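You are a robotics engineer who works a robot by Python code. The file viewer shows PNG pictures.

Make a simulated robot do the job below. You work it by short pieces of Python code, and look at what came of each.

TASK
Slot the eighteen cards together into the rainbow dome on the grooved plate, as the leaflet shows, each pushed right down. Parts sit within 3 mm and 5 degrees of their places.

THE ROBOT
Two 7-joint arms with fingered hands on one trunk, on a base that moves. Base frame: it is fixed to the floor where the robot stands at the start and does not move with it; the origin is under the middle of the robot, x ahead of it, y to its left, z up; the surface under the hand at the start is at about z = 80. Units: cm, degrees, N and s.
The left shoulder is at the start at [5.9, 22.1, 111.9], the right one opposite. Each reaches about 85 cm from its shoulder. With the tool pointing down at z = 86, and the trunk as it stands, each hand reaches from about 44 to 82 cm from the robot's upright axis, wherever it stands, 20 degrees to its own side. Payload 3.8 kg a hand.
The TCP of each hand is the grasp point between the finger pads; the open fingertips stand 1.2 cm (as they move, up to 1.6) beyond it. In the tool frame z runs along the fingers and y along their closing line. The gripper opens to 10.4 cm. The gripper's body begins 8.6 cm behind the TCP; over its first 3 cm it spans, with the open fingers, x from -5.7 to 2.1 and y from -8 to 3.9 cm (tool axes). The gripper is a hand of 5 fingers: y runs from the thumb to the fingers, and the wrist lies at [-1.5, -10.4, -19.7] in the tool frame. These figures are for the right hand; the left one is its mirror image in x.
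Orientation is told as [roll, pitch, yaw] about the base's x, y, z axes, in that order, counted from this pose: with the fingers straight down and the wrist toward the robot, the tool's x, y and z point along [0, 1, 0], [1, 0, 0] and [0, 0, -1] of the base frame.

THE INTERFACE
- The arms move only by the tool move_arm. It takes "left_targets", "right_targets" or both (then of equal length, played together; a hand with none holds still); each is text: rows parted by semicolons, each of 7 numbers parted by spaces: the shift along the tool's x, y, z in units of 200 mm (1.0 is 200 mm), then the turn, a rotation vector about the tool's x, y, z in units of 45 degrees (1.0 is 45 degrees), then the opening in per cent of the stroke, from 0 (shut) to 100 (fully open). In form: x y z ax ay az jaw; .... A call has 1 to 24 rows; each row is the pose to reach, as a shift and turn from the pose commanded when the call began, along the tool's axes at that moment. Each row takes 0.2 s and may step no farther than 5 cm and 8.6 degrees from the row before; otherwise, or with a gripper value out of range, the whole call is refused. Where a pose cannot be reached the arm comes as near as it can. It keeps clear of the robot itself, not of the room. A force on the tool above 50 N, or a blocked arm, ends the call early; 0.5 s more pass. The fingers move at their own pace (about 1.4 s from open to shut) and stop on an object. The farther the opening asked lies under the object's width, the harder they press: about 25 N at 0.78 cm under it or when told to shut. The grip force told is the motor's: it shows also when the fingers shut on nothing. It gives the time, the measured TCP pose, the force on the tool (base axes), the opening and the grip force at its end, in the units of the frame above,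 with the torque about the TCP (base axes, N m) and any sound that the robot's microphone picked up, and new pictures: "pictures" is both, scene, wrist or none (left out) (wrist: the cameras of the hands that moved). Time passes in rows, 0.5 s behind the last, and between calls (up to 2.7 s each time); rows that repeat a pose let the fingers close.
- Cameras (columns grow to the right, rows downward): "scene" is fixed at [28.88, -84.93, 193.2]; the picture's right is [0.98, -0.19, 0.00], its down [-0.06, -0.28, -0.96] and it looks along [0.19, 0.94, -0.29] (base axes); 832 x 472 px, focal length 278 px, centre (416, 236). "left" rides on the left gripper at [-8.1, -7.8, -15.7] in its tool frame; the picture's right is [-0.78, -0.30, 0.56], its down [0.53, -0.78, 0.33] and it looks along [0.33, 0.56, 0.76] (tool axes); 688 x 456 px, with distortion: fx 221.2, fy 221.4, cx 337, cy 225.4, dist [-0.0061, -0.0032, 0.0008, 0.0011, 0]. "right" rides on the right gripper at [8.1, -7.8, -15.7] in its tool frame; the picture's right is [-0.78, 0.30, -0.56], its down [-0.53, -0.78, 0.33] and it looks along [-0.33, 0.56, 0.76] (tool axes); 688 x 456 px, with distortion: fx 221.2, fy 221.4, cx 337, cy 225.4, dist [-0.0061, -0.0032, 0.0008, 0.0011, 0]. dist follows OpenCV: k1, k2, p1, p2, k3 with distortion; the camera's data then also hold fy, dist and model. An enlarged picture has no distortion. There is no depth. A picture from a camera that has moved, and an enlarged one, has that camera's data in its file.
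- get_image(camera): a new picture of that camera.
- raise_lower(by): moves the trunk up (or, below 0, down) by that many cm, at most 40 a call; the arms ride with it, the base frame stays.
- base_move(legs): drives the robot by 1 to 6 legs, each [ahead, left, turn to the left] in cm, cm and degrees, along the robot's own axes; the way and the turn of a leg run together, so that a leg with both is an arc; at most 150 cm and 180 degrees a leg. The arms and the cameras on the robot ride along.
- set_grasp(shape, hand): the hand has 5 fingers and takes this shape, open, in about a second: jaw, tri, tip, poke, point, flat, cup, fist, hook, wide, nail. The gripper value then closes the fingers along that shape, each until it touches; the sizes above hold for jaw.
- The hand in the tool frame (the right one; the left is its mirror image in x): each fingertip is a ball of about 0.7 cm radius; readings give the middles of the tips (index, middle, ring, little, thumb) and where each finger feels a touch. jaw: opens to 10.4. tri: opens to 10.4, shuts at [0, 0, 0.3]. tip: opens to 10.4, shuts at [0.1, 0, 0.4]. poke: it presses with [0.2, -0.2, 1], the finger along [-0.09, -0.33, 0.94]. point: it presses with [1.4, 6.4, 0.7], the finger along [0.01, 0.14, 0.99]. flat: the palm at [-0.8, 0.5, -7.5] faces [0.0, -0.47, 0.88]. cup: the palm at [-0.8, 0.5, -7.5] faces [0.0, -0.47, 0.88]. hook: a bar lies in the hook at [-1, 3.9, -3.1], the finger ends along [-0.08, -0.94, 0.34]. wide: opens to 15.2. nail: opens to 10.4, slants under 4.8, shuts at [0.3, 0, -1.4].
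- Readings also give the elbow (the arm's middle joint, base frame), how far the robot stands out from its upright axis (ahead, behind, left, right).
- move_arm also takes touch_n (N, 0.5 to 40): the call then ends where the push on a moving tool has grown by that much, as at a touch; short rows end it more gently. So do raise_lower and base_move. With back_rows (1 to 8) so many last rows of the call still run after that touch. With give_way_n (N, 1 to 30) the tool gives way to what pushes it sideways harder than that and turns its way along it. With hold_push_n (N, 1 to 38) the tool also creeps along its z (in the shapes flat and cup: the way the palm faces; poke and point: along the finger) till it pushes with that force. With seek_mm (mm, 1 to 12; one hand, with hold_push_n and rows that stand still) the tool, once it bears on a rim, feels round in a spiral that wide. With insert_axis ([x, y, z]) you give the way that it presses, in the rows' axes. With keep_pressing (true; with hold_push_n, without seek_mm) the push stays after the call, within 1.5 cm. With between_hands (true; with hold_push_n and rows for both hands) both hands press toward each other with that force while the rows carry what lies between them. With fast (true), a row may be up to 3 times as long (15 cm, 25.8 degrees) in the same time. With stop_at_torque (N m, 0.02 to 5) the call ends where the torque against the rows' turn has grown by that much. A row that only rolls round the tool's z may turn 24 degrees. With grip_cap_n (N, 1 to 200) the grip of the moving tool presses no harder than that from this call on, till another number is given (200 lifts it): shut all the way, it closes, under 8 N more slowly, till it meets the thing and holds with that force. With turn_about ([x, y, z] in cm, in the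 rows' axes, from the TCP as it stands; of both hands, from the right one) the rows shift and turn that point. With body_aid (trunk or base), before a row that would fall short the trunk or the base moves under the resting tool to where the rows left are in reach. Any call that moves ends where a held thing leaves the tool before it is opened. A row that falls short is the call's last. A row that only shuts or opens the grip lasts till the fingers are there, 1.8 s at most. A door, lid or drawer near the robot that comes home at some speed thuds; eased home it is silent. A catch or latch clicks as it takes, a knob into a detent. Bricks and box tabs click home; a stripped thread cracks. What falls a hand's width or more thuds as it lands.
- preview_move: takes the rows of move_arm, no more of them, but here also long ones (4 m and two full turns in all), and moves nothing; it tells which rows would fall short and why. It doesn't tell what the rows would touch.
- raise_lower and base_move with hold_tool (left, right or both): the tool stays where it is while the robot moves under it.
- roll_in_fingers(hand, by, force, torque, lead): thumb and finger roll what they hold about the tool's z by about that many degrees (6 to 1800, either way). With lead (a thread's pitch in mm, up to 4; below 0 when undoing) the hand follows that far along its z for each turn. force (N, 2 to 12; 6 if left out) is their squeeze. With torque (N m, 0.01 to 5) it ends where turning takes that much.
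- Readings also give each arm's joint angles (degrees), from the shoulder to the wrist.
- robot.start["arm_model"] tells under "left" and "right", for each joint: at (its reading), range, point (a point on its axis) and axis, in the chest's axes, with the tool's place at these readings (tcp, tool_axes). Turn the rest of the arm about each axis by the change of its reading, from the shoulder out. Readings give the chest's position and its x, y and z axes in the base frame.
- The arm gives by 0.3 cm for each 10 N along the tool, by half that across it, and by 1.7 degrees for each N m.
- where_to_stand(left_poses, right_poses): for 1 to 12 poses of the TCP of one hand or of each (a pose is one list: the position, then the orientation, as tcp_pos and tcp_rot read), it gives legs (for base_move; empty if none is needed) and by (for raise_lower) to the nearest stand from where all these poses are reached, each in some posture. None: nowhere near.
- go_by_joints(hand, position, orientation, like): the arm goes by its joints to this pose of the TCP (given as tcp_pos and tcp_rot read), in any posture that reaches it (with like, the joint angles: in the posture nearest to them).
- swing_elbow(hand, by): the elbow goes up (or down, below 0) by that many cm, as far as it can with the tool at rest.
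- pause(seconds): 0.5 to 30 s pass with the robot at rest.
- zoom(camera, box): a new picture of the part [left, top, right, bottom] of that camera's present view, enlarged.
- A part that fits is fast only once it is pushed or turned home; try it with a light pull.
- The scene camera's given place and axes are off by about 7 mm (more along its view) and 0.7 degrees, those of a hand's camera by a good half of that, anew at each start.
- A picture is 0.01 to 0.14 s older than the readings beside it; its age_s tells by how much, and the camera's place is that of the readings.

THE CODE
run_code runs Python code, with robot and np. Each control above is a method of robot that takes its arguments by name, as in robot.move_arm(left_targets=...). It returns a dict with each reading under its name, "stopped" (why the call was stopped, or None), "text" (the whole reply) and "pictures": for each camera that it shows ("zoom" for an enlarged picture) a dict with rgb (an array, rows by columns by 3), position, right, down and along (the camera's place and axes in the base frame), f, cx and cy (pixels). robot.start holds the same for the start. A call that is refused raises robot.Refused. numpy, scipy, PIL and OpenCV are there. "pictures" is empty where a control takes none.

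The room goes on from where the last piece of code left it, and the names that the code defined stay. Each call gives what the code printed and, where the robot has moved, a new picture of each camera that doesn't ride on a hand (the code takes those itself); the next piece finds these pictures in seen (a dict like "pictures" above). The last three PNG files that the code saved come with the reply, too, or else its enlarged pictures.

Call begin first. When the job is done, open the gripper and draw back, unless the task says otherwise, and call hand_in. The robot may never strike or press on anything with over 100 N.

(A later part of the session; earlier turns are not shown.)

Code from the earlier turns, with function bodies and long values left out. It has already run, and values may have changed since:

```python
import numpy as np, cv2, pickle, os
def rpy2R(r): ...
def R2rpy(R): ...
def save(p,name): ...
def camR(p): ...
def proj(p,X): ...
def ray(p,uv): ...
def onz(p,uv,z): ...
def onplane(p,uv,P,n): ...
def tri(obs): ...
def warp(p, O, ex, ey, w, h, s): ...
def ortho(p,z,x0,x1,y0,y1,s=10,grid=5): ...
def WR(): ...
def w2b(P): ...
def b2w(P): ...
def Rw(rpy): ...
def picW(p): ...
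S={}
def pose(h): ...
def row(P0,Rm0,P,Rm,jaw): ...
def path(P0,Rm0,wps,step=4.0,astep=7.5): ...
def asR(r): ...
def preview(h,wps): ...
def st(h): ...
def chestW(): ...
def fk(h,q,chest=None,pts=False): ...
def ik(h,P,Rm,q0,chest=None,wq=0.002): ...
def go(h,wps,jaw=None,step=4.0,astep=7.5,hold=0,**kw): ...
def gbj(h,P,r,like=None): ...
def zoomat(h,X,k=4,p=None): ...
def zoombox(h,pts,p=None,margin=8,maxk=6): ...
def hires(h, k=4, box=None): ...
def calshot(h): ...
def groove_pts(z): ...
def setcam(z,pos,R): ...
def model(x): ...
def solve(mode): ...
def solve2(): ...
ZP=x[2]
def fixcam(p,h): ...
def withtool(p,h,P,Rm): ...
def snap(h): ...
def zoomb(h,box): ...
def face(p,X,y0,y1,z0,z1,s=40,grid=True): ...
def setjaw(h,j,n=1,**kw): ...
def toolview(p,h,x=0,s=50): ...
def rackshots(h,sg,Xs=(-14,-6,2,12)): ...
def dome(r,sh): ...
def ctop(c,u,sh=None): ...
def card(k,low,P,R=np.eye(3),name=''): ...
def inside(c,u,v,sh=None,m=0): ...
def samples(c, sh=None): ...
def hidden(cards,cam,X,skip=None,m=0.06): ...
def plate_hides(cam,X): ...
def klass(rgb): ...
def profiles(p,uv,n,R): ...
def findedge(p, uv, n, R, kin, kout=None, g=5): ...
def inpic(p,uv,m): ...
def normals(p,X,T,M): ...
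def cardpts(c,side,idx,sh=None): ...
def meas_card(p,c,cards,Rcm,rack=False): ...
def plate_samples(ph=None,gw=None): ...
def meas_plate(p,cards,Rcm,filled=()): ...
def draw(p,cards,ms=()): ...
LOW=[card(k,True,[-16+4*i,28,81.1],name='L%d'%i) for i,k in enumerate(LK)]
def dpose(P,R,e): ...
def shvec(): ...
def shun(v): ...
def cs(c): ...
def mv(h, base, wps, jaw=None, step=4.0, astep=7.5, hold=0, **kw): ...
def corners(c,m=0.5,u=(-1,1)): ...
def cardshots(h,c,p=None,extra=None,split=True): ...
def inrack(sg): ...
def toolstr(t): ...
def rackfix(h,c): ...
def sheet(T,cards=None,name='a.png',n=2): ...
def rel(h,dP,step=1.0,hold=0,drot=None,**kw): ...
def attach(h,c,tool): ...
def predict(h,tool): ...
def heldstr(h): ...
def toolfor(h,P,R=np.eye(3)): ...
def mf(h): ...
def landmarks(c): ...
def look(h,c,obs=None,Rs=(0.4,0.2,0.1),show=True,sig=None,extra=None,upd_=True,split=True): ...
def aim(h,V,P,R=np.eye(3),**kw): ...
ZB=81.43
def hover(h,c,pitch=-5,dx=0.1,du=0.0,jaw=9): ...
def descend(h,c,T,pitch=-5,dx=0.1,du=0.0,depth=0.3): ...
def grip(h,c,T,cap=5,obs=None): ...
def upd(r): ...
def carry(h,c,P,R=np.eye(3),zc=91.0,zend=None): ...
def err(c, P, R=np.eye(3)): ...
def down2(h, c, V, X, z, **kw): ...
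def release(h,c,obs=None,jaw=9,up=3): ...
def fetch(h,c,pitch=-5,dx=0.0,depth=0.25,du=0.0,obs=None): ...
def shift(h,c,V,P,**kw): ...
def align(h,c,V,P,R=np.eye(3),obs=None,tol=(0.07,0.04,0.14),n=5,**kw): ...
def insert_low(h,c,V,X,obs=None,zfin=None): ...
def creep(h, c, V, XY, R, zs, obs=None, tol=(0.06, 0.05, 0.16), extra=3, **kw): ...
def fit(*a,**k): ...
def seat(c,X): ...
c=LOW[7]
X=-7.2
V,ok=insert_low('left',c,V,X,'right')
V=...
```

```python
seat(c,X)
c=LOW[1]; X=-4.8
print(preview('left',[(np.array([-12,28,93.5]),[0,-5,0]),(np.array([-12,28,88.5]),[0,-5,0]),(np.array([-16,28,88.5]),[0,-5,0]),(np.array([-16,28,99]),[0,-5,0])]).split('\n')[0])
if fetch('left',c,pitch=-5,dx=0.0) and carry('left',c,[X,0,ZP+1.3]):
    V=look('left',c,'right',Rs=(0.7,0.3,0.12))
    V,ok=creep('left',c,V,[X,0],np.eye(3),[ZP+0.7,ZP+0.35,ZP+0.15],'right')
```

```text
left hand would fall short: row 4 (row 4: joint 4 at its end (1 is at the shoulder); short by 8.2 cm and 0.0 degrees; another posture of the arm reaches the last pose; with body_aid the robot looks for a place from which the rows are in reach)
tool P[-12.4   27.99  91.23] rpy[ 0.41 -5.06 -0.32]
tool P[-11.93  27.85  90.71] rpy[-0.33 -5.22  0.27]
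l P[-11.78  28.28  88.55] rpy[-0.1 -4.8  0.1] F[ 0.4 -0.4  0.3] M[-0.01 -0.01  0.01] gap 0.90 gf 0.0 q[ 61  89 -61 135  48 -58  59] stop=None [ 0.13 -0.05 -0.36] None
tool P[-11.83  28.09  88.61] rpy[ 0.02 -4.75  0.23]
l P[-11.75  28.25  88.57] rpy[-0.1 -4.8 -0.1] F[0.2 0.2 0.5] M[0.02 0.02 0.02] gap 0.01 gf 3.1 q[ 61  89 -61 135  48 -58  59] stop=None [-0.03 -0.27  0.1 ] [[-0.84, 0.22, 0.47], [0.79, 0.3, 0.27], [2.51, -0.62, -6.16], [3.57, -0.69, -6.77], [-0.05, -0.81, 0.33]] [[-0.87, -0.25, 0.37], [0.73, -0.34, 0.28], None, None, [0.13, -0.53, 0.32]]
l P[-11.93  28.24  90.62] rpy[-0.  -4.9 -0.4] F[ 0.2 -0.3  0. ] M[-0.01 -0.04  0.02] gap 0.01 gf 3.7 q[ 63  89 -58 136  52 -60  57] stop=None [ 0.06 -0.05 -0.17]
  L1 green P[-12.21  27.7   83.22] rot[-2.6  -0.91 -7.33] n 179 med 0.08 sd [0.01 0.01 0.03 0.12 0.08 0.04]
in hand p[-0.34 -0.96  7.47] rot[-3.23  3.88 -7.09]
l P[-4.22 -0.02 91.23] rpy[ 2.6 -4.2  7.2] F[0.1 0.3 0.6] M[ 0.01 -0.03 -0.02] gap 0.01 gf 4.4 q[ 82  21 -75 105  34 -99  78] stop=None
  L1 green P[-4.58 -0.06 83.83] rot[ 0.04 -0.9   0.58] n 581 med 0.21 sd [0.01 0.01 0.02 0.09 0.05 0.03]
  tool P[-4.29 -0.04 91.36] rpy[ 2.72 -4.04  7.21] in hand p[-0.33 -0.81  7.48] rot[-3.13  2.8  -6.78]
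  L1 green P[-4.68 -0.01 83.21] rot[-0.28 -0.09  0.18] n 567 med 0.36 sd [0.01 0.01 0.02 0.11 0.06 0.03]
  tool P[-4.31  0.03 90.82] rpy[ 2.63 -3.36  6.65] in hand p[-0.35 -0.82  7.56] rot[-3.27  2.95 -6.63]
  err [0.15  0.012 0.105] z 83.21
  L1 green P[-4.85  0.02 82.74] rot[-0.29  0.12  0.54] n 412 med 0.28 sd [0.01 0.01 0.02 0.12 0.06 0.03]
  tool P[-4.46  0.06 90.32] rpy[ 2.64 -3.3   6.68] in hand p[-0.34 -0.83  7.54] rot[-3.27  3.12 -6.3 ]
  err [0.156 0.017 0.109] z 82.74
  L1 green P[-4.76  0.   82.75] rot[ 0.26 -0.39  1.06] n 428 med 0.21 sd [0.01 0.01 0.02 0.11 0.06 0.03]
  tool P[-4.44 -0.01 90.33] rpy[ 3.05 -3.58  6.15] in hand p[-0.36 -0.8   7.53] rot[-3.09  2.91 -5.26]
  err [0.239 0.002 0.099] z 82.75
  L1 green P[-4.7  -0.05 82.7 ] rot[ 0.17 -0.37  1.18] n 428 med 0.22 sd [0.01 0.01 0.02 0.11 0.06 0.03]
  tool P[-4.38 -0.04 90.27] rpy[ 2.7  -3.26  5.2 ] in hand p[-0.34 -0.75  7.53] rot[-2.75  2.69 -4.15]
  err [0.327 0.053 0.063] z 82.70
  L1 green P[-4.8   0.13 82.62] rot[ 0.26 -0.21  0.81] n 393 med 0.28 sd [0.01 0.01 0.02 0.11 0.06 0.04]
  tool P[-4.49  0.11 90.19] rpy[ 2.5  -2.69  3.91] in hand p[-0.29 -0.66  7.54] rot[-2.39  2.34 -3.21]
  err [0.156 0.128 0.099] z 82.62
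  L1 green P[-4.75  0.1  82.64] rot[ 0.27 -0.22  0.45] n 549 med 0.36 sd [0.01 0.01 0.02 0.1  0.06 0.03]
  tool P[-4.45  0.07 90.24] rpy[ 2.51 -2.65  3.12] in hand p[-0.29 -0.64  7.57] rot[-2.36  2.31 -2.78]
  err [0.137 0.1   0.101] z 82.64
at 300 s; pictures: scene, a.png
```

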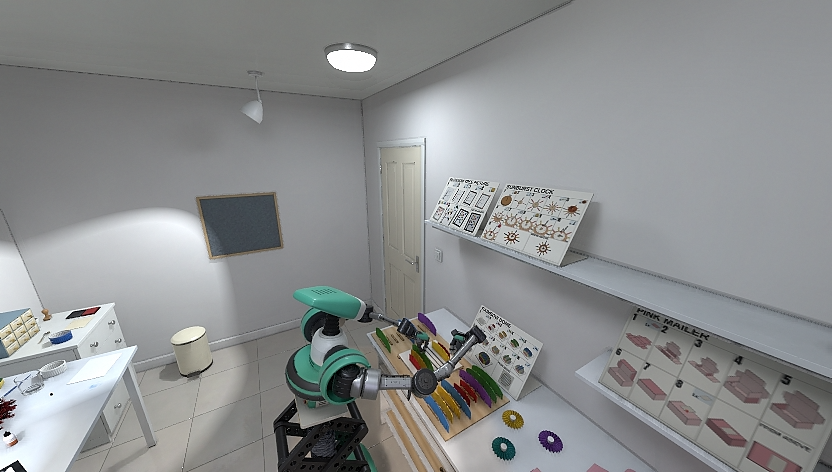

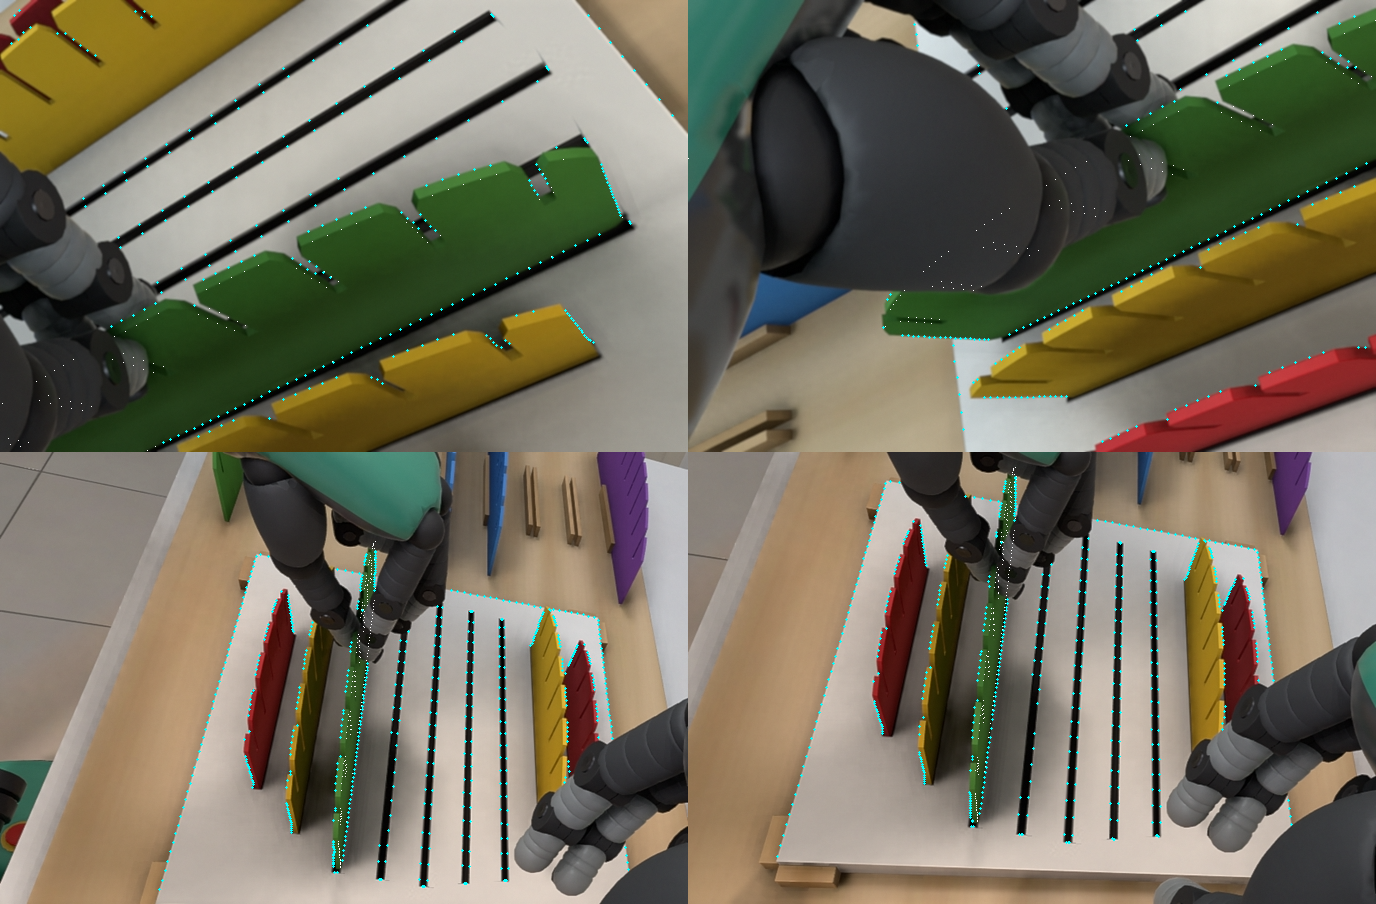

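```python
rel('left',[0,0,0.6],step=0.2,hold=2)
for i in range(2):
    upd(robot.pause(seconds=4)); print(st('left'),S['left_fingertips'],S.get('left_touch'))
    V=look('left',c,'right',Rs=(0.5,0.25,0.12),show=False)
P=V[0][0]['tool'][0]
save(np.hstack([zoomat('left',P,6)['rgb'],zoomat('right',P,6)['rgb']]),'a.png')
```

```text
l P[-4.31  0.01 90.82] rpy[ 2.3 -2.5  3.1] F[-1.   0.8 -0.8] M[-0.03 -0.01  0.03] gap 0.01 gf 3.8 q[ 81  23 -74 105  35 -96  74] stop=None [[-0.88, 0.32, 0.4], [0.85, 0.43, 0.47], [2.51, -0.62, -6.16], [3.57, -0.69, -6.77], [-0.04, -0.72, 0.42]] [[-0.8, -0.26, 0.4], [0.92, -0.17, 0.43], None, None, [-0.01, -0.46, 0.38]]
  L1 green P[-4.7  -0.01 83.31] rot[ 0.21 -0.29  0.64] n 559 med 0.37 sd [0.01 0.01 0.02 0.1  0.06 0.03]
  tool P[-4.42 -0.03 90.91] rpy[ 2.51 -2.65  3.08] in hand p[-0.29 -0.63  7.57] rot[-2.41  2.25 -2.54]
l P[-4.31  0.01 90.82] rpy[ 2.3 -2.5  3.1] F[0.4 0.7 0. ] M[0.02 0.   0.05] gap 0.01 gf 4.3 q[ 81  23 -74 105  35 -96  74] stop=None [[-0.88, 0.32, 0.4], [0.85, 0.43, 0.47], [2.51, -0.62, -6.16], [3.57, -0.69, -6.77], [-0.04, -0.72, 0.42]] [[-0.83, -0.22, 0.41], [0.87, -0.14, 0.41], None, None, [0.01, -0.37, 0.4]]
  L1 green P[-4.7  -0.01 83.31] rot[ 0.22 -0.29  0.64] n 560 med 0.38 sd [0.01 0.01 0.02 0.1  0.06 0.03]
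  tool P[-4.42 -0.03 90.91] rpy[ 2.51 -2.65  3.07] in hand p[-0.29 -0.63  7.57] rot[-2.4   2.25 -2.54]
at 309 s; pictures: scene, a.png
```

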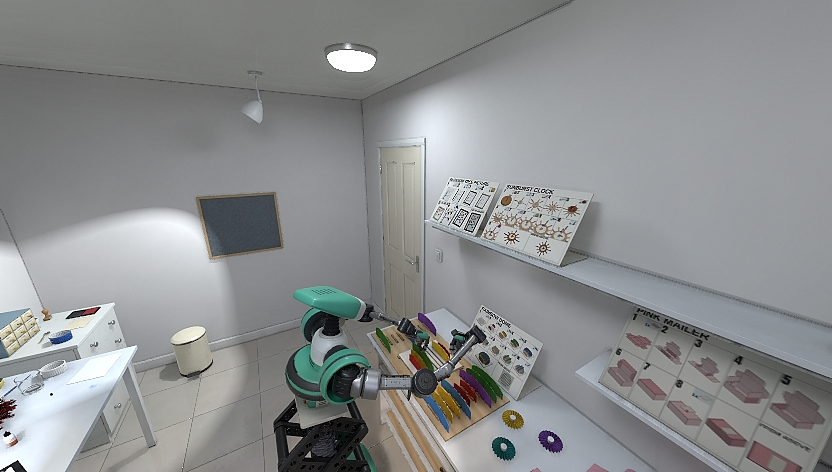

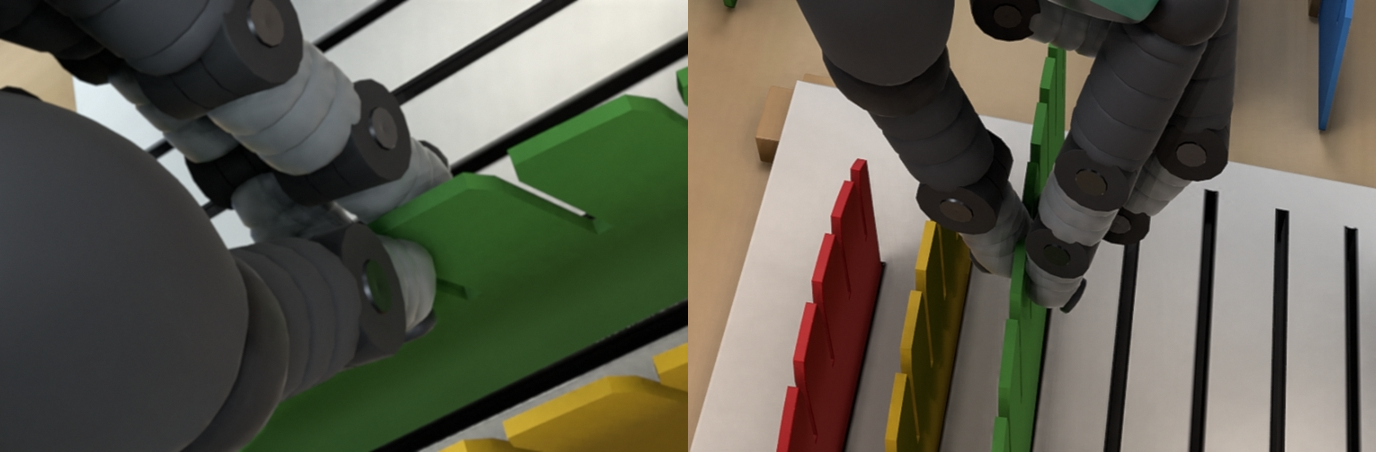

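```python
V,ok=creep('left',c,V,[X,0],np.eye(3),[ZP+0.5,ZP+0.3,ZP+0.15],'right')
if ok: V,ok=insert_low('left',c,V,X,'right')
```

```text
L1 green P[-4.92  0.02 83.03] rot[-0.02  0.05  0.18] n 533 med 0.20 sd [0.   0.01 0.01 0.1  0.05 0.03]
  tool P[-4.59  0.04 90.62] rpy[ 2.15 -2.36  2.64] in hand p[-0.28 -0.64  7.57] rot[-2.27  2.31 -2.55]
  err [0.151 0.023 0.007] z 83.03
  L1 green P[-4.71 -0.06 82.76] rot[-0.02 -0.07  0.17] n 559 med 0.37 sd [0.01 0.01 0.02 0.1  0.06 0.03]
  tool P[-4.4  -0.05 90.36] rpy[ 2.2  -2.39  2.61] in hand p[-0.29 -0.63  7.58] rot[-2.32  2.22 -2.53]
  err [0.122 0.056 0.009] z 82.76
  L1 green P[-4.77 -0.01 82.66] rot[-0.07  0.05  0.17] n 535 med 0.29 sd [0.01 0.01 0.02 0.1  0.06 0.03]
  tool P[-4.45  0.01 90.26] rpy[ 2.13 -2.34  2.62] in hand p[-0.28 -0.64  7.57] rot[-2.3   2.29 -2.54]
  err [0.06  0.007 0.026] z 82.66
  L1 green P[-4.76 -0.01 82.66] rot[-0.07  0.03  0.17] n 533 med 0.30 sd [0.01 0.01 0.02 0.1  0.06 0.03]
  tool P[-4.44  0.01 90.26] rpy[ 2.14 -2.34  2.62] in hand p[-0.28 -0.64  7.57] rot[-2.31  2.28 -2.54]
  err [0.068 0.006 0.028] z 82.66
  L1 green P[-4.88 -0.05 82.6 ] rot[-0.08 -0.02  0.19] n 462 med 0.21 sd [0.01 0.01 0.02 0.12 0.07 0.03]
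  tool P[-4.56 -0.03 90.2 ] rpy[ 2.14 -2.4   2.62] in hand p[-0.29 -0.63  7.57] rot[-2.32  2.29 -2.52]
  err [0.111 0.046 0.029] z 82.60
  L1 green P[-4.79  0.03 82.67] rot[-0.08  0.01  0.16] n 503 med 0.26 sd [0.01 0.01 0.02 0.1  0.06 0.03]
  tool P[-4.46  0.05 90.26] rpy[ 2.13 -2.36  2.62] in hand p[-0.29 -0.64  7.56] rot[-2.31  2.28 -2.54]
  err [0.045 0.028 0.03 ] z 82.67
l P[-4.53 -0.09 89.5 ] rpy[ 2.  -2.4  2.6] F[ 0.3 -0.6  0. ] M[-0.01  0.   -0.01] gap 0.01 gf 4.0 q[ 80  24 -75 105  35 -94  75] stop=None [-0.07  0.35  0.1 ]
  L1 green P[-4.79  0.02 81.97] rot[-0.01  0.26 -0.01] n 322 med 0.23 sd [0.01 0.01 0.02 0.12 0.12 0.04]
  tool P[-4.43  0.03 89.53] rpy[ 2.14 -2.32  2.64] in hand p[-0.28 -0.67  7.54] rot[-2.25  2.48 -2.74]
STOP stopped in row 16 (left hand): the force on the tool changed by as much as was asked; the commanded pose now lies on the row's line, as far along as the tool got
l P[-4.54  0.14 88.76] rpy[ 2.  -2.4  2.6] F[-0.3 -0.3  0.6] M[ 0.03 -0.01  0.02] gap 0.01 gf 5.4 q[ 80  24 -76 105  35 -94  75] stop=stopped in row 1 [0.11 0.04 2.57] [[-0.82, -0.3, 0.42], [0.88, -0.27, 0.2], None, None, [0.04, -0.45, 0.35]]
  L1 green P[-4.8   0.02 81.38] rot[-0.35 -0.97 -0.02] n 288 med 0.21 sd [0.01 0.01 0.02 0.16 0.13 0.04]
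  tool P[-4.51  0.05 88.91] rpy[ 2.14 -2.4   2.65] in hand p[-0.29 -0.61  7.5 ] rot[-2.6   1.33 -2.73]
at 320 s; pictures: scene, a.png
```

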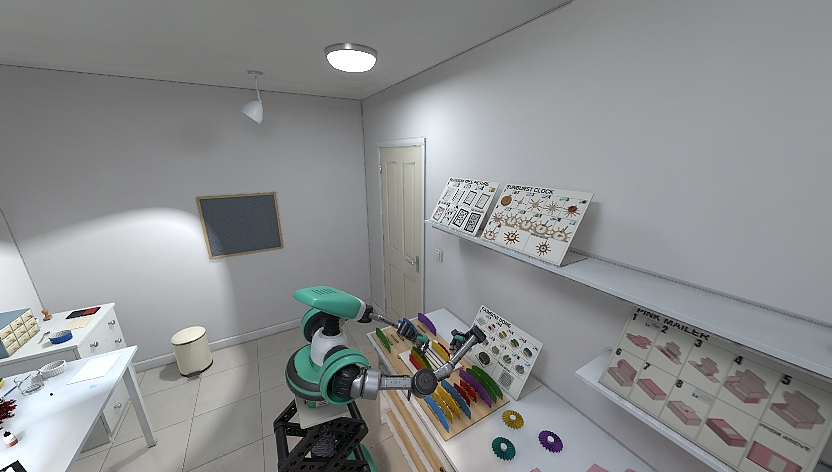

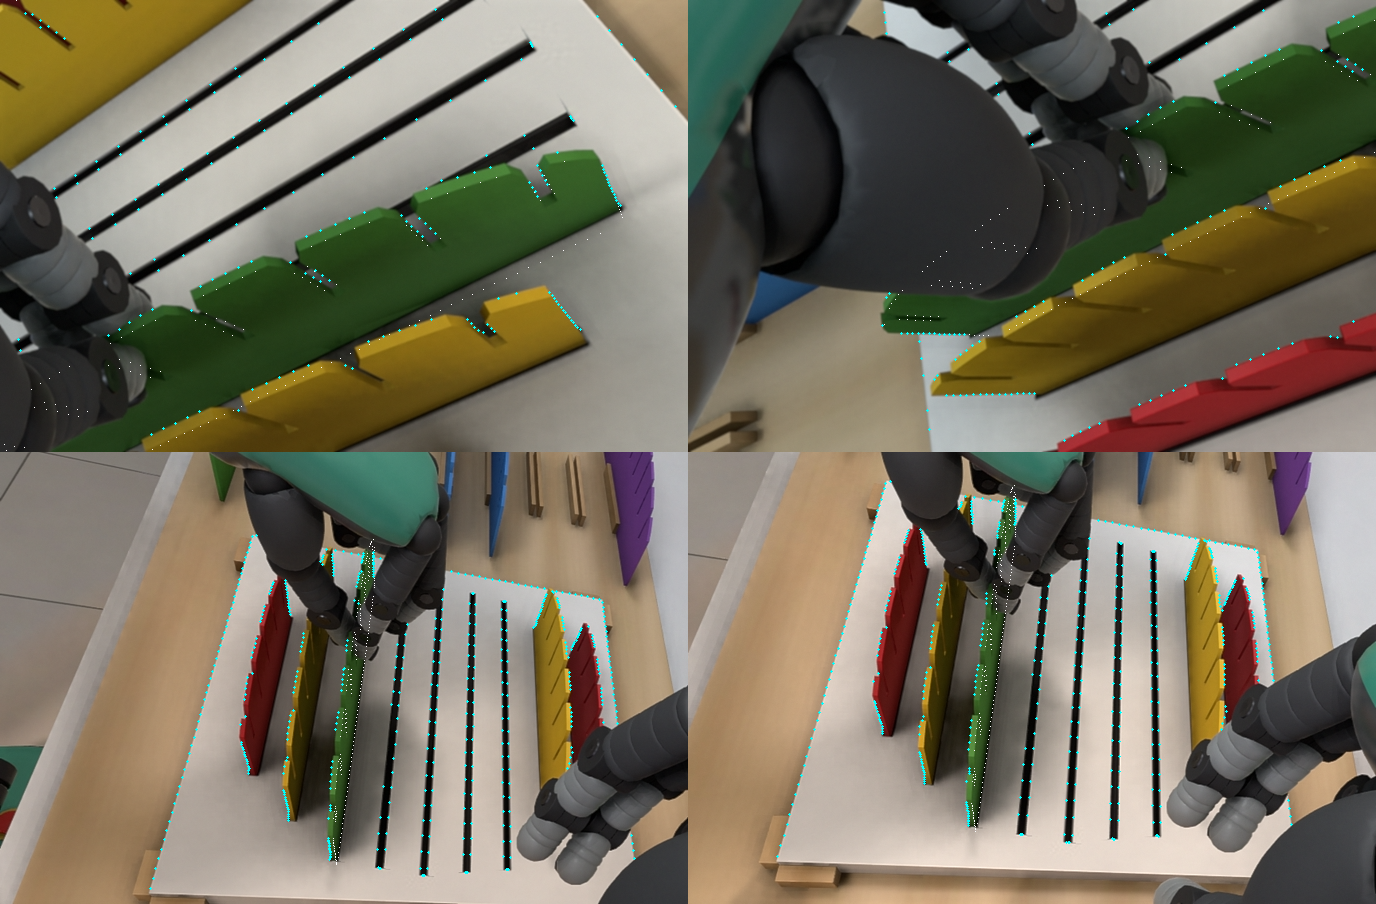

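```python
V=release('left',c,'right'); seat(c,X)
go('left',[([-4.5,0,95],[0,-3,0]),([-10,28,94],[0,-3,0])]); print(st('left'))
print(preview('left',[(np.array([-16,28.4,93.5]),[0,-3,0]),(np.array([-16,28.4,88.5]),[0,-3,0]),(np.array([-16,28.4,91]),[0,-3,0]),(np.array([-9,28,91]),[0,-3,0]),(np.array([-9,28,99]),[0,-3,0])]).split('\n')[0])
```

```text
l P[-4.53  0.15 88.73] rpy[ 2.  -2.4  2.6] F[-0.6 -0.1  0.5] M[ 0.02  0.02 -0.03] gap 1.03 gf 0.0 q[ 80  24 -76 105  34 -94  75] stop=None None
  L1 green P[-4.79  0.03 81.39] rot[-0.46 -0.   -0.02] n 312 med 0.17 sd [0.01 0.01 0.02 0.17 0.12 0.04]
l P[-10.41  28.    93.92] rpy[ 0.1 -3.   0.2] F[-0.2  0.8  0.4] M[ 0.01 -0.01  0.  ] gap 1.02 gf 0.1 q[ 69  85 -56 132  59 -67  52] stop=None
every row is in reach
at 326 s; pictures: scene, a.png
```

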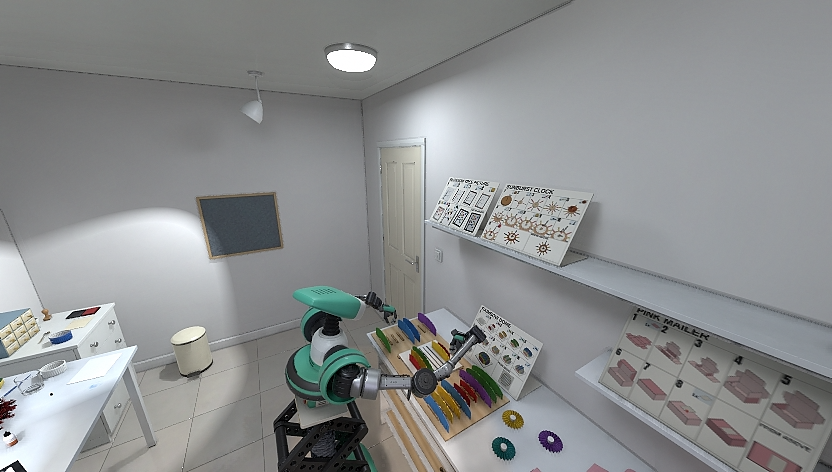

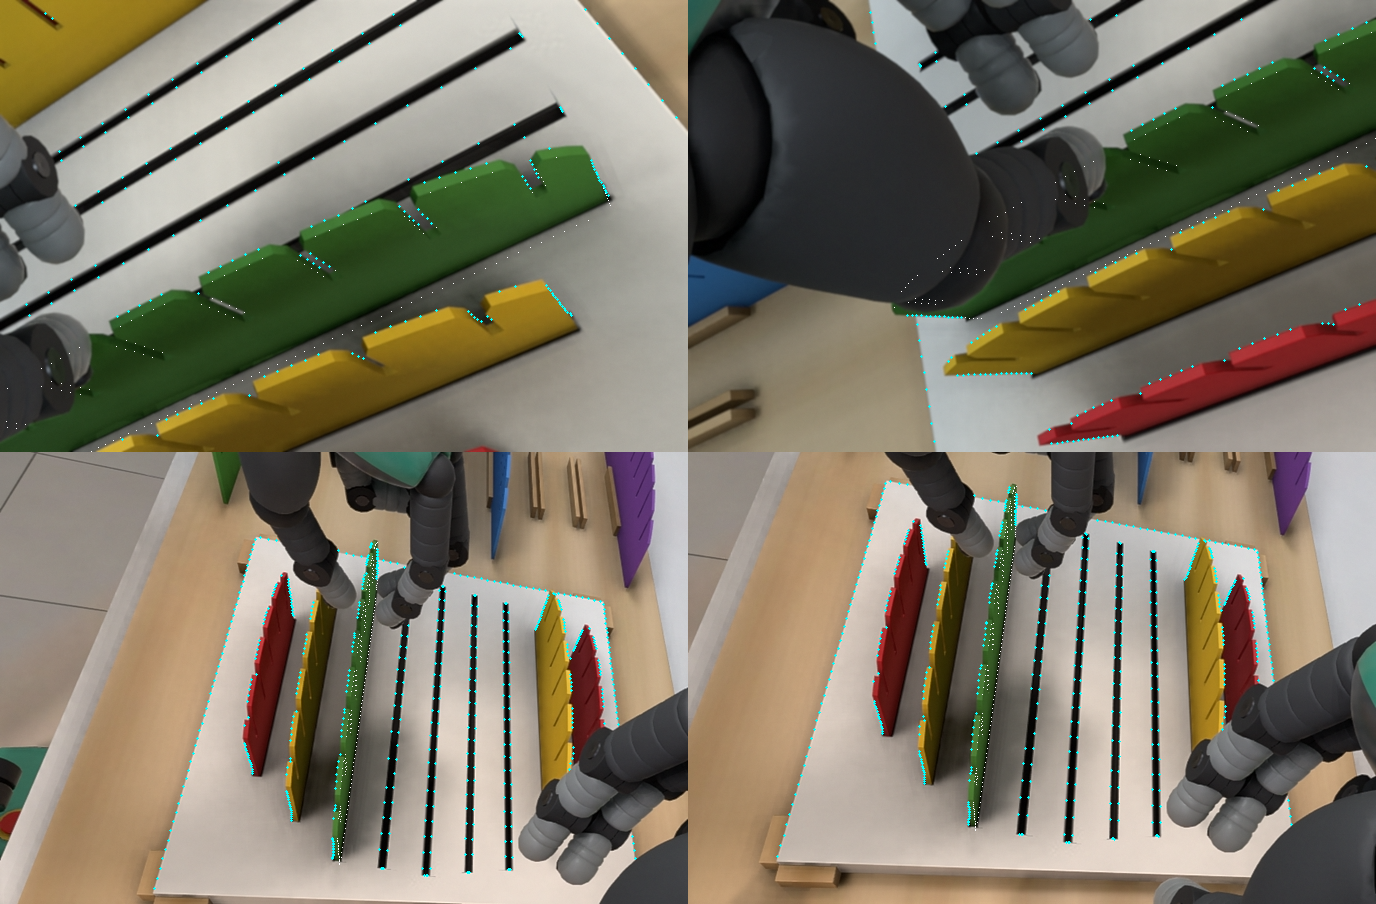

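```python
def descend(h,c,T,pitch=-5,dx=0.1,du=0.0,depth=0.3):
    top=c['P'][2]+ctop(c,du); tg=np.array([c['P'][0]+dx,c['P'][1]+du,top-depth])
    r=mv(h,T[0]['tool'],[(tg,[0,pitch,0])],step=0.4,hold=2,touch_n=2.5); print(st(h),mf(h),S.get(h+'_touch'))
    T=rackfix(h,c)
    for i in range(2):
        if r['stopped'] or np.abs(T[0]['tool'][0]-tg).max()<0.09: break
        r=mv(h,T[0]['tool'],[(tg,T[0]['tool'][1])],hold=2,touch_n=2.5); T=rackfix(h,c)
    return T,r['stopped']
c=LOW[0]; X=4.8
ok=fetch('left',c,pitch=-3,dx=0.03,du=0.42); print(ok)
```

```text
tool P[-15.98  28.27  91.46] rpy[ 0.05 -2.95 -0.21]
tool P[-15.86  28.34  90.61] rpy[ 0.15 -2.95  0.32]
l P[-15.96  28.68  88.56] rpy[ 0.  -2.9 -0.3] F[-0.  -0.3  0.7] M[0.02 0.06 0.  ] gap 1.02 gf 0.1 q[ 61  97 -62 142  50 -56  60] stop=None [-0.37 -0.17 -0.15] None
tool P[-16.04  28.4   88.71] rpy[ 0.11 -2.93 -0.22]
l P[-15.92  28.67  88.6 ] rpy[ 0.1 -3.  -0.4] F[-0.8  0.5  0.2] M[ 0.03  0.01 -0.01] gap 0.01 gf 5.2 q[ 61  97 -62 142  50 -56  60] stop=None [-0.15  0.05  0.09] [[-0.8, 0.64, 0.36], [0.89, 0.73, 0.39], [2.35, -0.71, -6.1], [3.59, -0.79, -6.69], [0.04, -0.74, 0.29]] [[-0.94, 0.11, 0.44], [0.92, 0.09, 0.45], None, None, [0.05, -0.09, 0.24]]
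l P[-15.78  28.55  90.67] rpy[ 0.1 -3.  -0.4] F[ 0.  -0.2 -0.9] M[-0.   -0.04  0.01] gap 0.01 gf 4.9 q[ 63  97 -60 142  54 -58  58] stop=None [ 0.19  0.07 -0.25]
  L0 green P[-15.93  28.3   83.  ] rot[0.95 1.09 0.87] n 183 med 0.10 sd [0.05 0.07 0.06 0.14 0.12 0.12]
in hand p[-0.26 -0.52  7.63] rot[0.95 4.04 1.23]
True
at 335 s; pictures: scene, a.png
```

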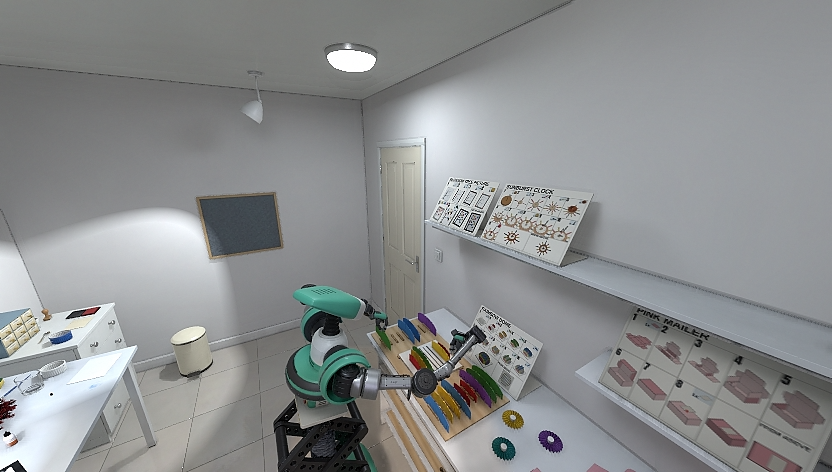

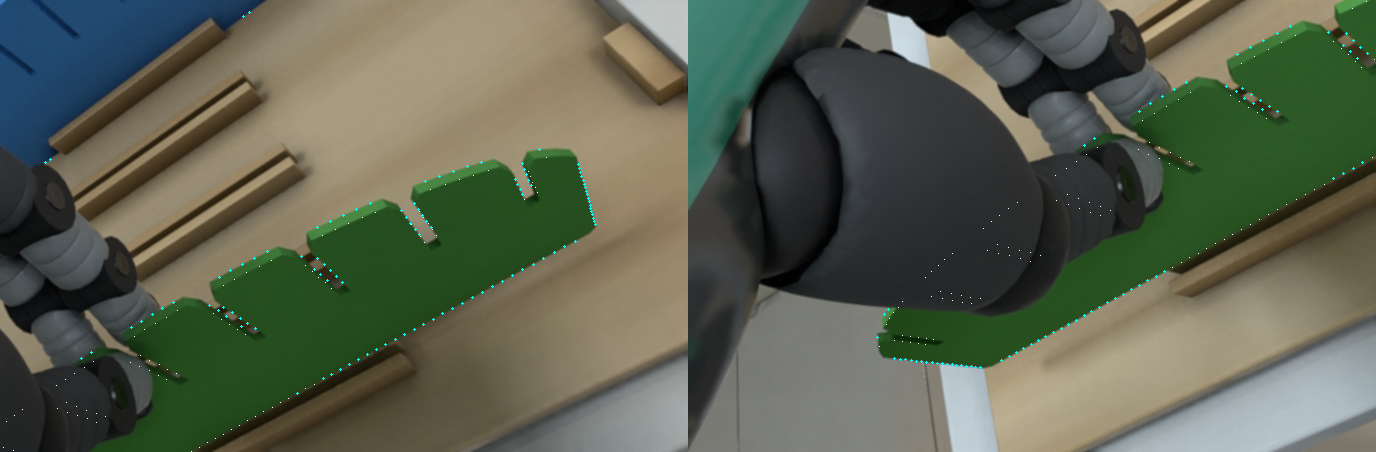

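```python
rel('left',[7,0,1.5],step=2); predict('left',pose('left'))
go('right',[([7,-18.5,97],[12,0,52])]); print(st('right'))
if carry('left',c,[X,0,ZP+1.3]):
    V=look('left',c,'right',Rs=(0.7,0.3,0.12))
    V,ok=creep('left',c,V,[X,0],np.eye(3),[ZP+0.7,ZP+0.35,ZP+0.15],'right',extra=4)
    if ok: V,ok=insert_low('left',c,V,X,'right',zfin=ZB+0.15)
```

```text
r P[  6.9  -18.35  97.14] rpy[12.  -0.1 52. ] F[ 0.3 -0.7 -0.3] M[ 0.05 -0.03  0.  ] gap 1.46 gf 0.0 q[ 85  32 -49  56  90 -84 -31] stop=None
l P[ 4.69  0.37 91.73] rpy[-0.9 -4.1 -1.2] F[-0.1  0.1 -0.3] M[ 0.02 -0.06 -0.03] gap 0.01 gf 5.5 q[ 83  20 -71  87  38 -81  61] stop=None
  L0 green P[ 4.7   0.05 84.18] rot[ 0.22 -0.03 -0.37] n 591 med 0.17 sd [0.01 0.01 0.02 0.08 0.06 0.03]
  tool P[ 4.68  0.38 91.83] rpy[-0.76 -4.16 -1.17] in hand p[-0.22 -0.53  7.63] rot[1.04 4.12 0.86]
  L0 green P[ 4.82 -0.02 83.14] rot[-0.34  0.52 -0.35] n 536 med 0.27 sd [0.01 0.01 0.02 0.1  0.07 0.03]
  tool P[ 4.84  0.36 90.85] rpy[-1.23 -3.94 -1.11] in hand p[-0.22 -0.55  7.7 ] rot[0.94 4.44 0.86]
  err [0.085 0.024 0.13 ] z 83.14
  L0 green P[ 4.72 -0.13 82.82] rot[-0.09 -0.14  0.12] n 567 med 0.36 sd [0.01 0.01 0.02 0.09 0.07 0.03]
  tool P[ 4.67  0.23 90.5 ] rpy[-1.02 -4.49 -0.65] in hand p[-0.22 -0.55  7.67] rot[1.   4.34 0.85]
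  err [0.105 0.129 0.032] z 82.82
  L0 green P[ 4.93  0.04 82.7 ] rot[-0.13 -0.26  0.15] n 546 med 0.20 sd [0.01 0.01 0.02 0.09 0.06 0.03]
  tool P[ 4.86  0.4  90.39] rpy[-1.01 -4.56 -0.64] in hand p[-0.22 -0.54  7.68] rot[0.95 4.28 0.87]
  err [0.154 0.037 0.047] z 82.70
  L0 green P[ 4.8   0.   82.64] rot[-0.08 -0.16  0.15] n 559 med 0.31 sd [0.01 0.01 0.02 0.09 0.07 0.03]
  tool P[ 4.74  0.36 90.32] rpy[-1.01 -4.51 -0.62] in hand p[-0.22 -0.55  7.67] rot[0.99 4.34 0.86]
  err [0.029 0.002 0.031] z 82.64
l P[ 4.58  0.27 89.54] rpy[-1.1 -4.5 -0.6] F[-0.  -0.4 -0.8] M[-0.03  0.01 -0.02] gap 0.01 gf 5.1 q[ 82  21 -73  88  36 -79  64] stop=None [ 0.33 -0.15 -0.22]
  L0 green P[ 4.8  -0.02 82.03] rot[ 0.01 -1.93 -0.02] n 316 med 0.20 sd [0.01 0.01 0.03 0.11 0.15 0.04]
  tool P[ 4.55  0.33 89.67] rpy[-1.03 -4.52 -0.65] in hand p[-0.21 -0.35  7.64] rot[1.09 2.57 0.67]
l P[ 5.    0.47 89.06] rpy[-1.1 -4.4 -0.6] F[ 0.   0.7 -0.1] M[ 0.03 -0.    0.05] gap 0.01 gf 5.0 q[ 81  21 -73  87  36 -78  63] stop=None [-0.04  0.21 -0.17] [[-0.81, 0.15, 0.27], [0.87, 0.16, 0.45], None, None, [0.07, -0.09, 0.33]]
  L0 green P[ 4.8  -0.02 81.52] rot[-0.66  1.31 -0.01] n 294 med 0.19 sd [0.01 0.01 0.02 0.1  0.17 0.04]
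  tool P[ 4.96  0.41 89.14] rpy[-1.   -4.49 -0.62] in hand p[-0.3  -0.75  7.59] rot[0.39 5.79 0.71]
at 355 s; pictures: scene, a.png
```

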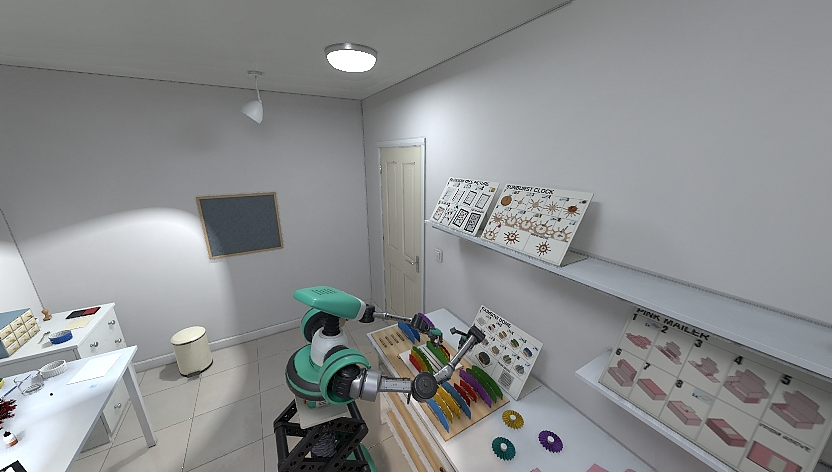

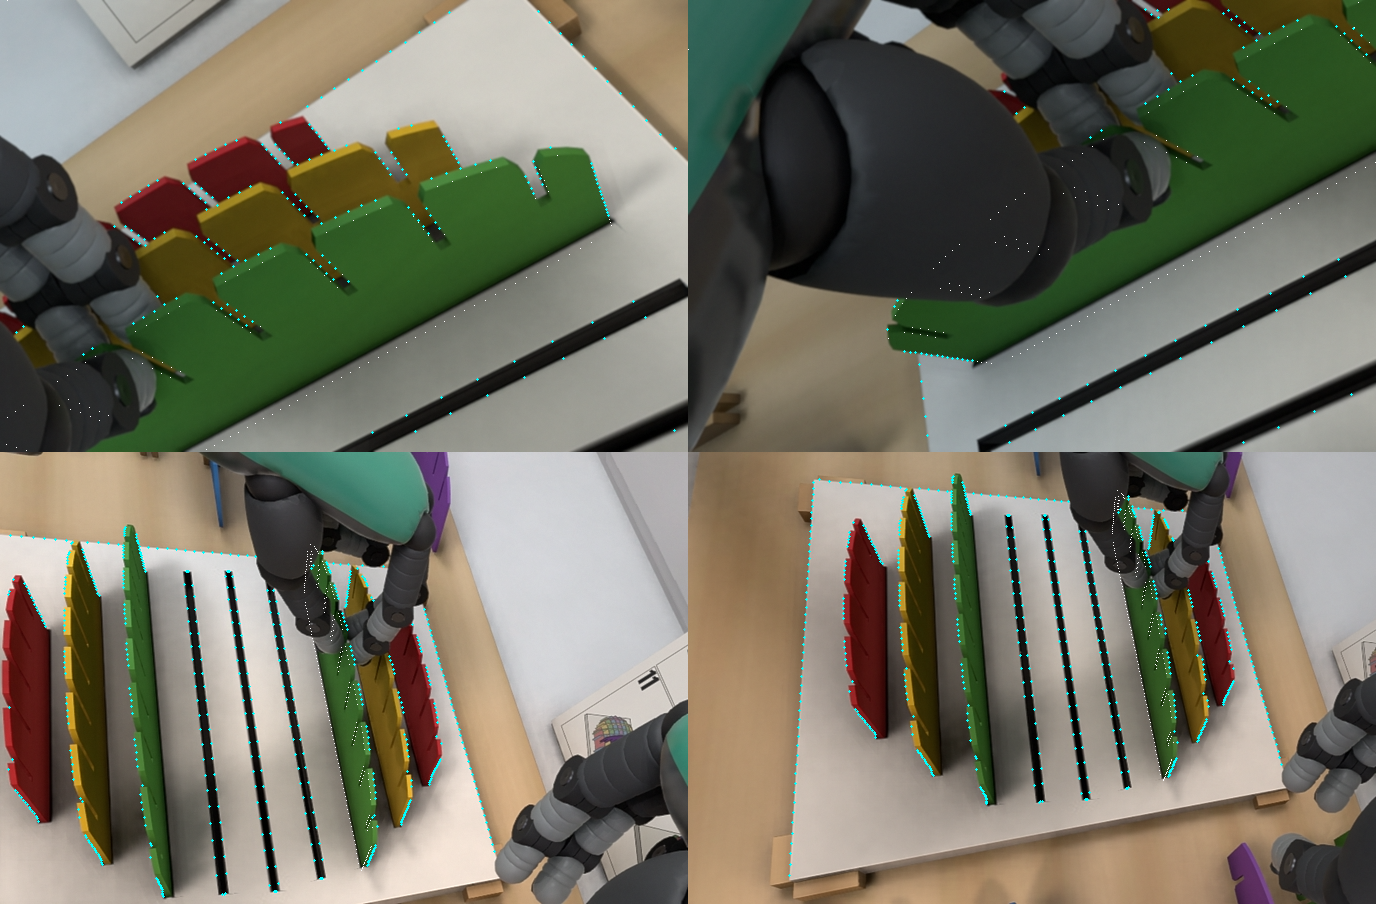

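```python
r=down2('left',c,V,X,ZB-0.25,step=0.05,touch_n=2.5,hold=3); print(st('left')[:150],mf('left'),S.get('left_touch'))
V=release('left',c,'right',jaw=7.5)
if abs(c['P'][2]-ZB)<0.08:
    seat(c,X); c=LOW[4]; X=2.4
    if fetch('left',c,pitch=-5,dx=0.03,du=0.42,depth=0.2) and carry('left',c,[X,0,ZP+1.3]):
        V=look('left',c,'right',Rs=(0.7,0.3,0.12))
        V,ok=creep('left',c,V,[X,0],np.eye(3),[ZP+0.7,ZP+0.35,ZP+0.15],'right',extra=4); print(ok)
```

```text
STOP stopped in row 8 (left hand): the force on the tool changed by as much as was asked; the commanded pose now lies on the row's line, as far along as the tool got
l P[ 4.9   0.4  88.93] rpy[-1.1 -4.5 -0.7] F[0.6 0.3 0.5] M[ 0.02 -0.02  0.03] gap 0.01 gf 4.9 q[ 81  21 -73  87  36 -78  63] stop=stopped in row 8 (l [0.64 0.3  0.5 ] [[-0.79, 0.09, 0.33], [0.85, 0.13, 0.42], None, None, [0.07, -0.04, 0.39]]
l P[ 4.86  0.45 88.91] rpy[-1.  -4.5 -0.6] F[-0.1 -0.1  0. ] M[-0.01 -0.03  0.01] gap 0.72 gf 0.0 q[ 81  21 -73  87  36 -78  63] stop=None None
  L0 green P[ 4.82 -0.   81.45] rot[-0.22 -0.33 -0.02] n 261 med 0.17 sd [0.01 0.01 0.03 0.11 0.17 0.04]
tool P[ 0.09 28.06 91.15] rpy[ 0.35 -5.28  0.19]
tool P[ 0.02 28.52 90.82] rpy[ 0.22 -4.57  0.16]
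l P[ 0.16 28.6  88.94] rpy[-0.2 -5.1  0.2] F[0.1 0.5 0. ] M[-0.01 -0.02  0.  ] gap 0.86 gf 0.0 q[ 71  68 -63 110  52 -61  46] stop=None [ 0.22 -0.16 -0.07] None
tool P[ 0.03 28.55 89.14] rpy[-0.03 -5.01  0.23]
tool P[-0.04 28.37 89.11] rpy[-0.01 -5.01  0.21]
l P[ 0.04 28.5  89.1 ] rpy[-0.2 -5.1  0.2] F[ 0.1 -0.4  0. ] M[ 0.01  0.05 -0.01] gap 0.00 gf 4.5 q[ 71  68 -63 110  51 -61  46] stop=None [-0.07  0.04  0.28] [[-0.81, 0.64, 0.37], [0.82, 0.8, 0.37], [2.48, -0.67, -6.16], [3.54, -0.85, -6.71], [0.0, -0.58, 0.29]] [[-0.76, 0.2, 0.25], [0.74, 0.05, 0.37], None, None, [-0.02, -0.13, 0.39]]
l P[ 0.04 28.46 91.09] rpy[-0.2 -5.1  0.2] F[ 0.3  0.3 -0.3] M[-0.01 -0.02  0.01] gap 0.00 gf 4.1 q[ 73  68 -62 110  53 -64  45] stop=None [ 0.11  0.08 -0.34]
  L4 blue P[ 0.12 27.61 83.25] rot[-2.34  0.14  2.53] n 133 med 0.11 sd [0.02 0.01 0.04 0.3  0.17 0.13]
in hand p[-0.68 -0.61  7.89] rot[-2.03  5.14  2.41]
l P[ 2.29  0.71 91.92] rpy[ 2.4 -5.2 -2.7] F[ 0.4 -0.9  0.8] M[-0.02  0.02  0.02] gap 0.00 gf 5.2 q[ 84  22 -73  94  37 -84  63] stop=None
  L4 blue P[ 2.66  0.26 83.94] rot[ 0.02 -1.74  0.21] n 603 med 0.34 sd [0.01 0.01 0.02 0.09 0.06 0.03]
  tool P[ 2.35  0.61 91.92] rpy[ 2.41 -5.26 -2.55] in hand p[-0.67 -0.41  7.96] rot[-2.13  3.62  2.61]
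  L4 blue P[ 2.37  0.35 83.21] rot[ 1.92 -0.23 -0.2 ] n 594 med 0.58 sd [0.01 0.01 0.02 0.1  0.07 0.03]
  tool P[ 2.27  0.4  91.17] rpy[ 2.75 -3.66 -3.03] in hand p[-0.43 -0.41  7.94] rot[-0.65  3.56  2.67]
  err [0.071 0.354 0.744] z 83.21
  L4 blue P[ 2.55 -0.06 82.83] rot[-0.14 -0.07 -0.16] n 615 med 0.22 sd [0.01 0.01 0.02 0.1  0.06 0.03]
  tool P[ 2.48  0.29 90.82] rpy[ 0.52 -3.42 -2.89] in hand p[-0.42 -0.39  7.97] rot[-0.5   3.37  2.71]
  err [0.178 0.064 0.055] z 82.83
  L4 blue P[ 2.31 -0.03 82.65] rot[ 0.3   0.17 -0.42] n 615 med 0.47 sd [0.01 0.01 0.02 0.09 0.07 0.03]
  tool P[ 2.27  0.28 90.63] rpy[ 0.54 -3.45 -2.87] in hand p[-0.38 -0.42  7.97] rot[-0.09  3.64  2.42]
  err [0.172 0.028 0.116] z 82.65
  L4 blue P[ 2.29  0.03 82.59] rot[ 0.07  0.19 -0.45] n 620 med 0.38 sd [0.01 0.01 0.02 0.12 0.07 0.03]
  tool P[ 2.25  0.35 90.62] rpy[ 0.53 -3.46 -2.36] in hand p[-0.39 -0.43  8.02] rot[-0.35  3.66  1.89]
  err [0.2   0.03  0.025] z 82.59
  L4 blue P[ 2.54  0.07 82.77] rot[ 0.25 -0.22  0.  ] n 603 med 0.23 sd [0.01 0.01 0.02 0.09 0.06 0.03]
  tool P[ 2.44  0.39 90.75] rpy[ 0.27 -3.86 -1.84] in hand p[-0.35 -0.43  7.97] rot[0.1  3.64 1.83]
  err [0.141 0.073 0.097] z 82.77
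  L4 blue P[ 2.45  0.02 82.67] rot[ 0.33 -0.23 -0.02] n 622 med 0.52 sd [0.01 0.01 0.02 0.09 0.06 0.03]
  tool P[ 2.36  0.33 90.66] rpy[ 0.31 -3.86 -1.87] in hand p[-0.35 -0.43  7.97] rot[0.14 3.63 1.83]
  err [0.057 0.015 0.126] z 82.67
True
at 384 s; pictures: scene, a.png
```

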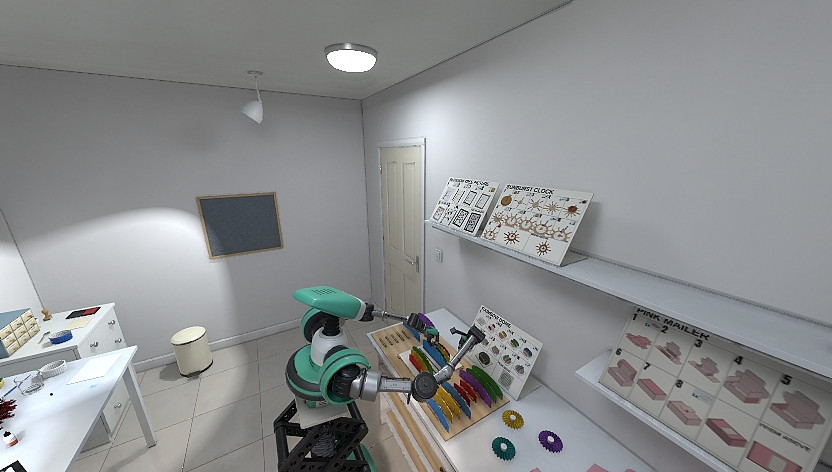

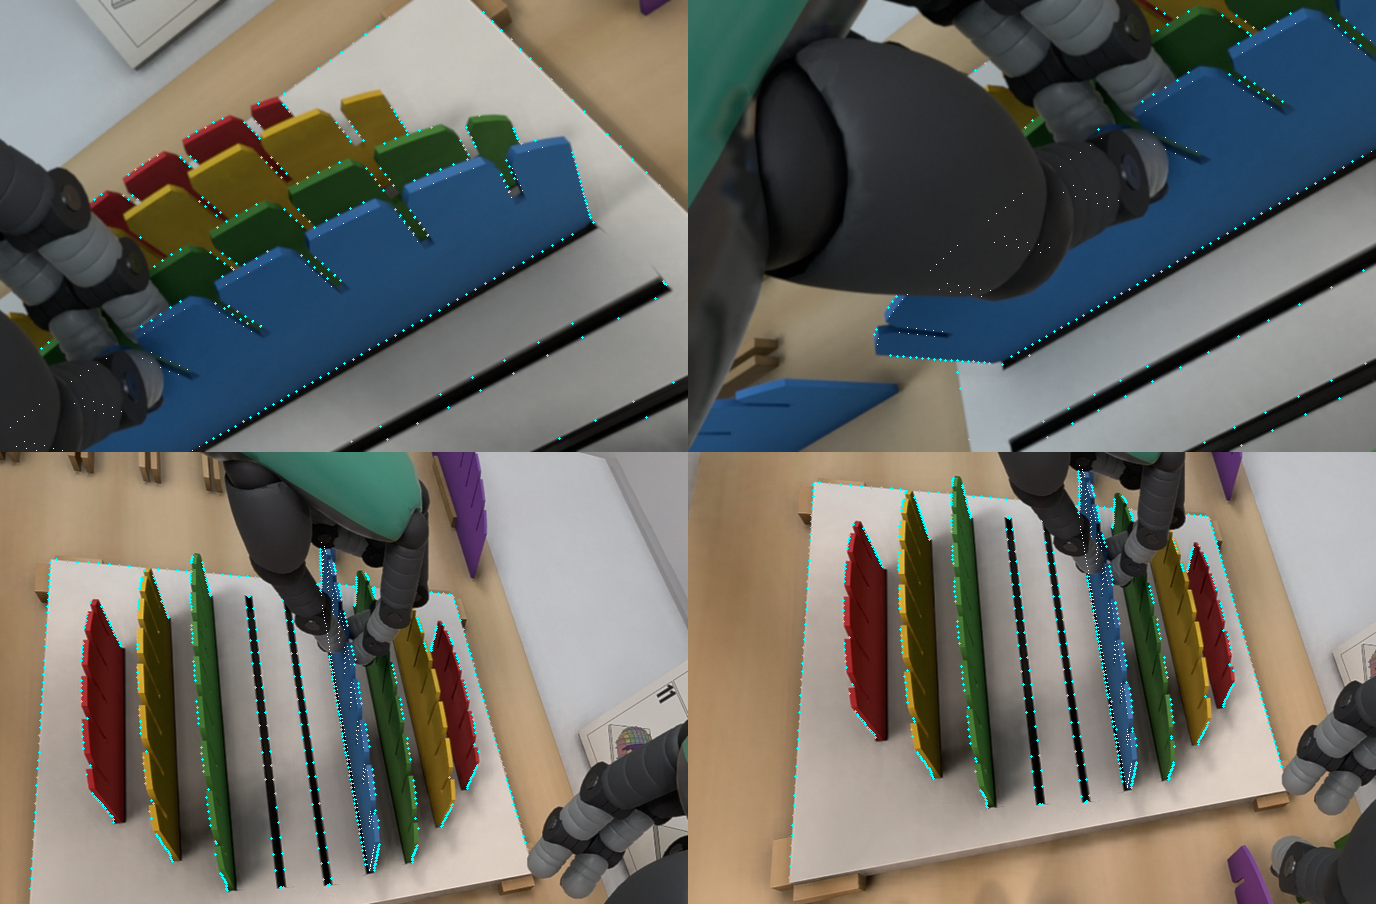

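```python
V,ok=insert_low('left',c,V,X,'right',zfin=ZB+0.25); print(ok)
z=zoomat('right',V[0][0]['tool'][0],6); save(z,'b.png')
```

```text
STOP stopped in row 8 (left hand): the force on the tool changed by as much as was asked; the commanded pose now lies on the row's line, as far along as the tool got
l P[ 2.33  0.49 89.88] rpy[ 0.1 -3.8 -1.8] F[-0.2  1.9  0.8] M[ 0.03  0.02 -0.04] gap 0.00 gf 4.9 q[ 81  22 -73  93  36 -82  64] stop=stopped in row 8 [-0.25  2.19  1.47]
  L4 blue P[ 2.42 -0.12 82.08] rot[-2.04 -0.49 -0.1 ] n 348 med 0.27 sd [0.01 0.01 0.02 0.09 0.13 0.04]
  tool P[ 2.31  0.41 89.97] rpy[ 0.28 -3.86 -1.84] in hand p[-0.57 -0.4   7.88] rot[-2.2   3.37  1.72]
not in
False
at 386 s; pictures: scene, a.png, b.png
```

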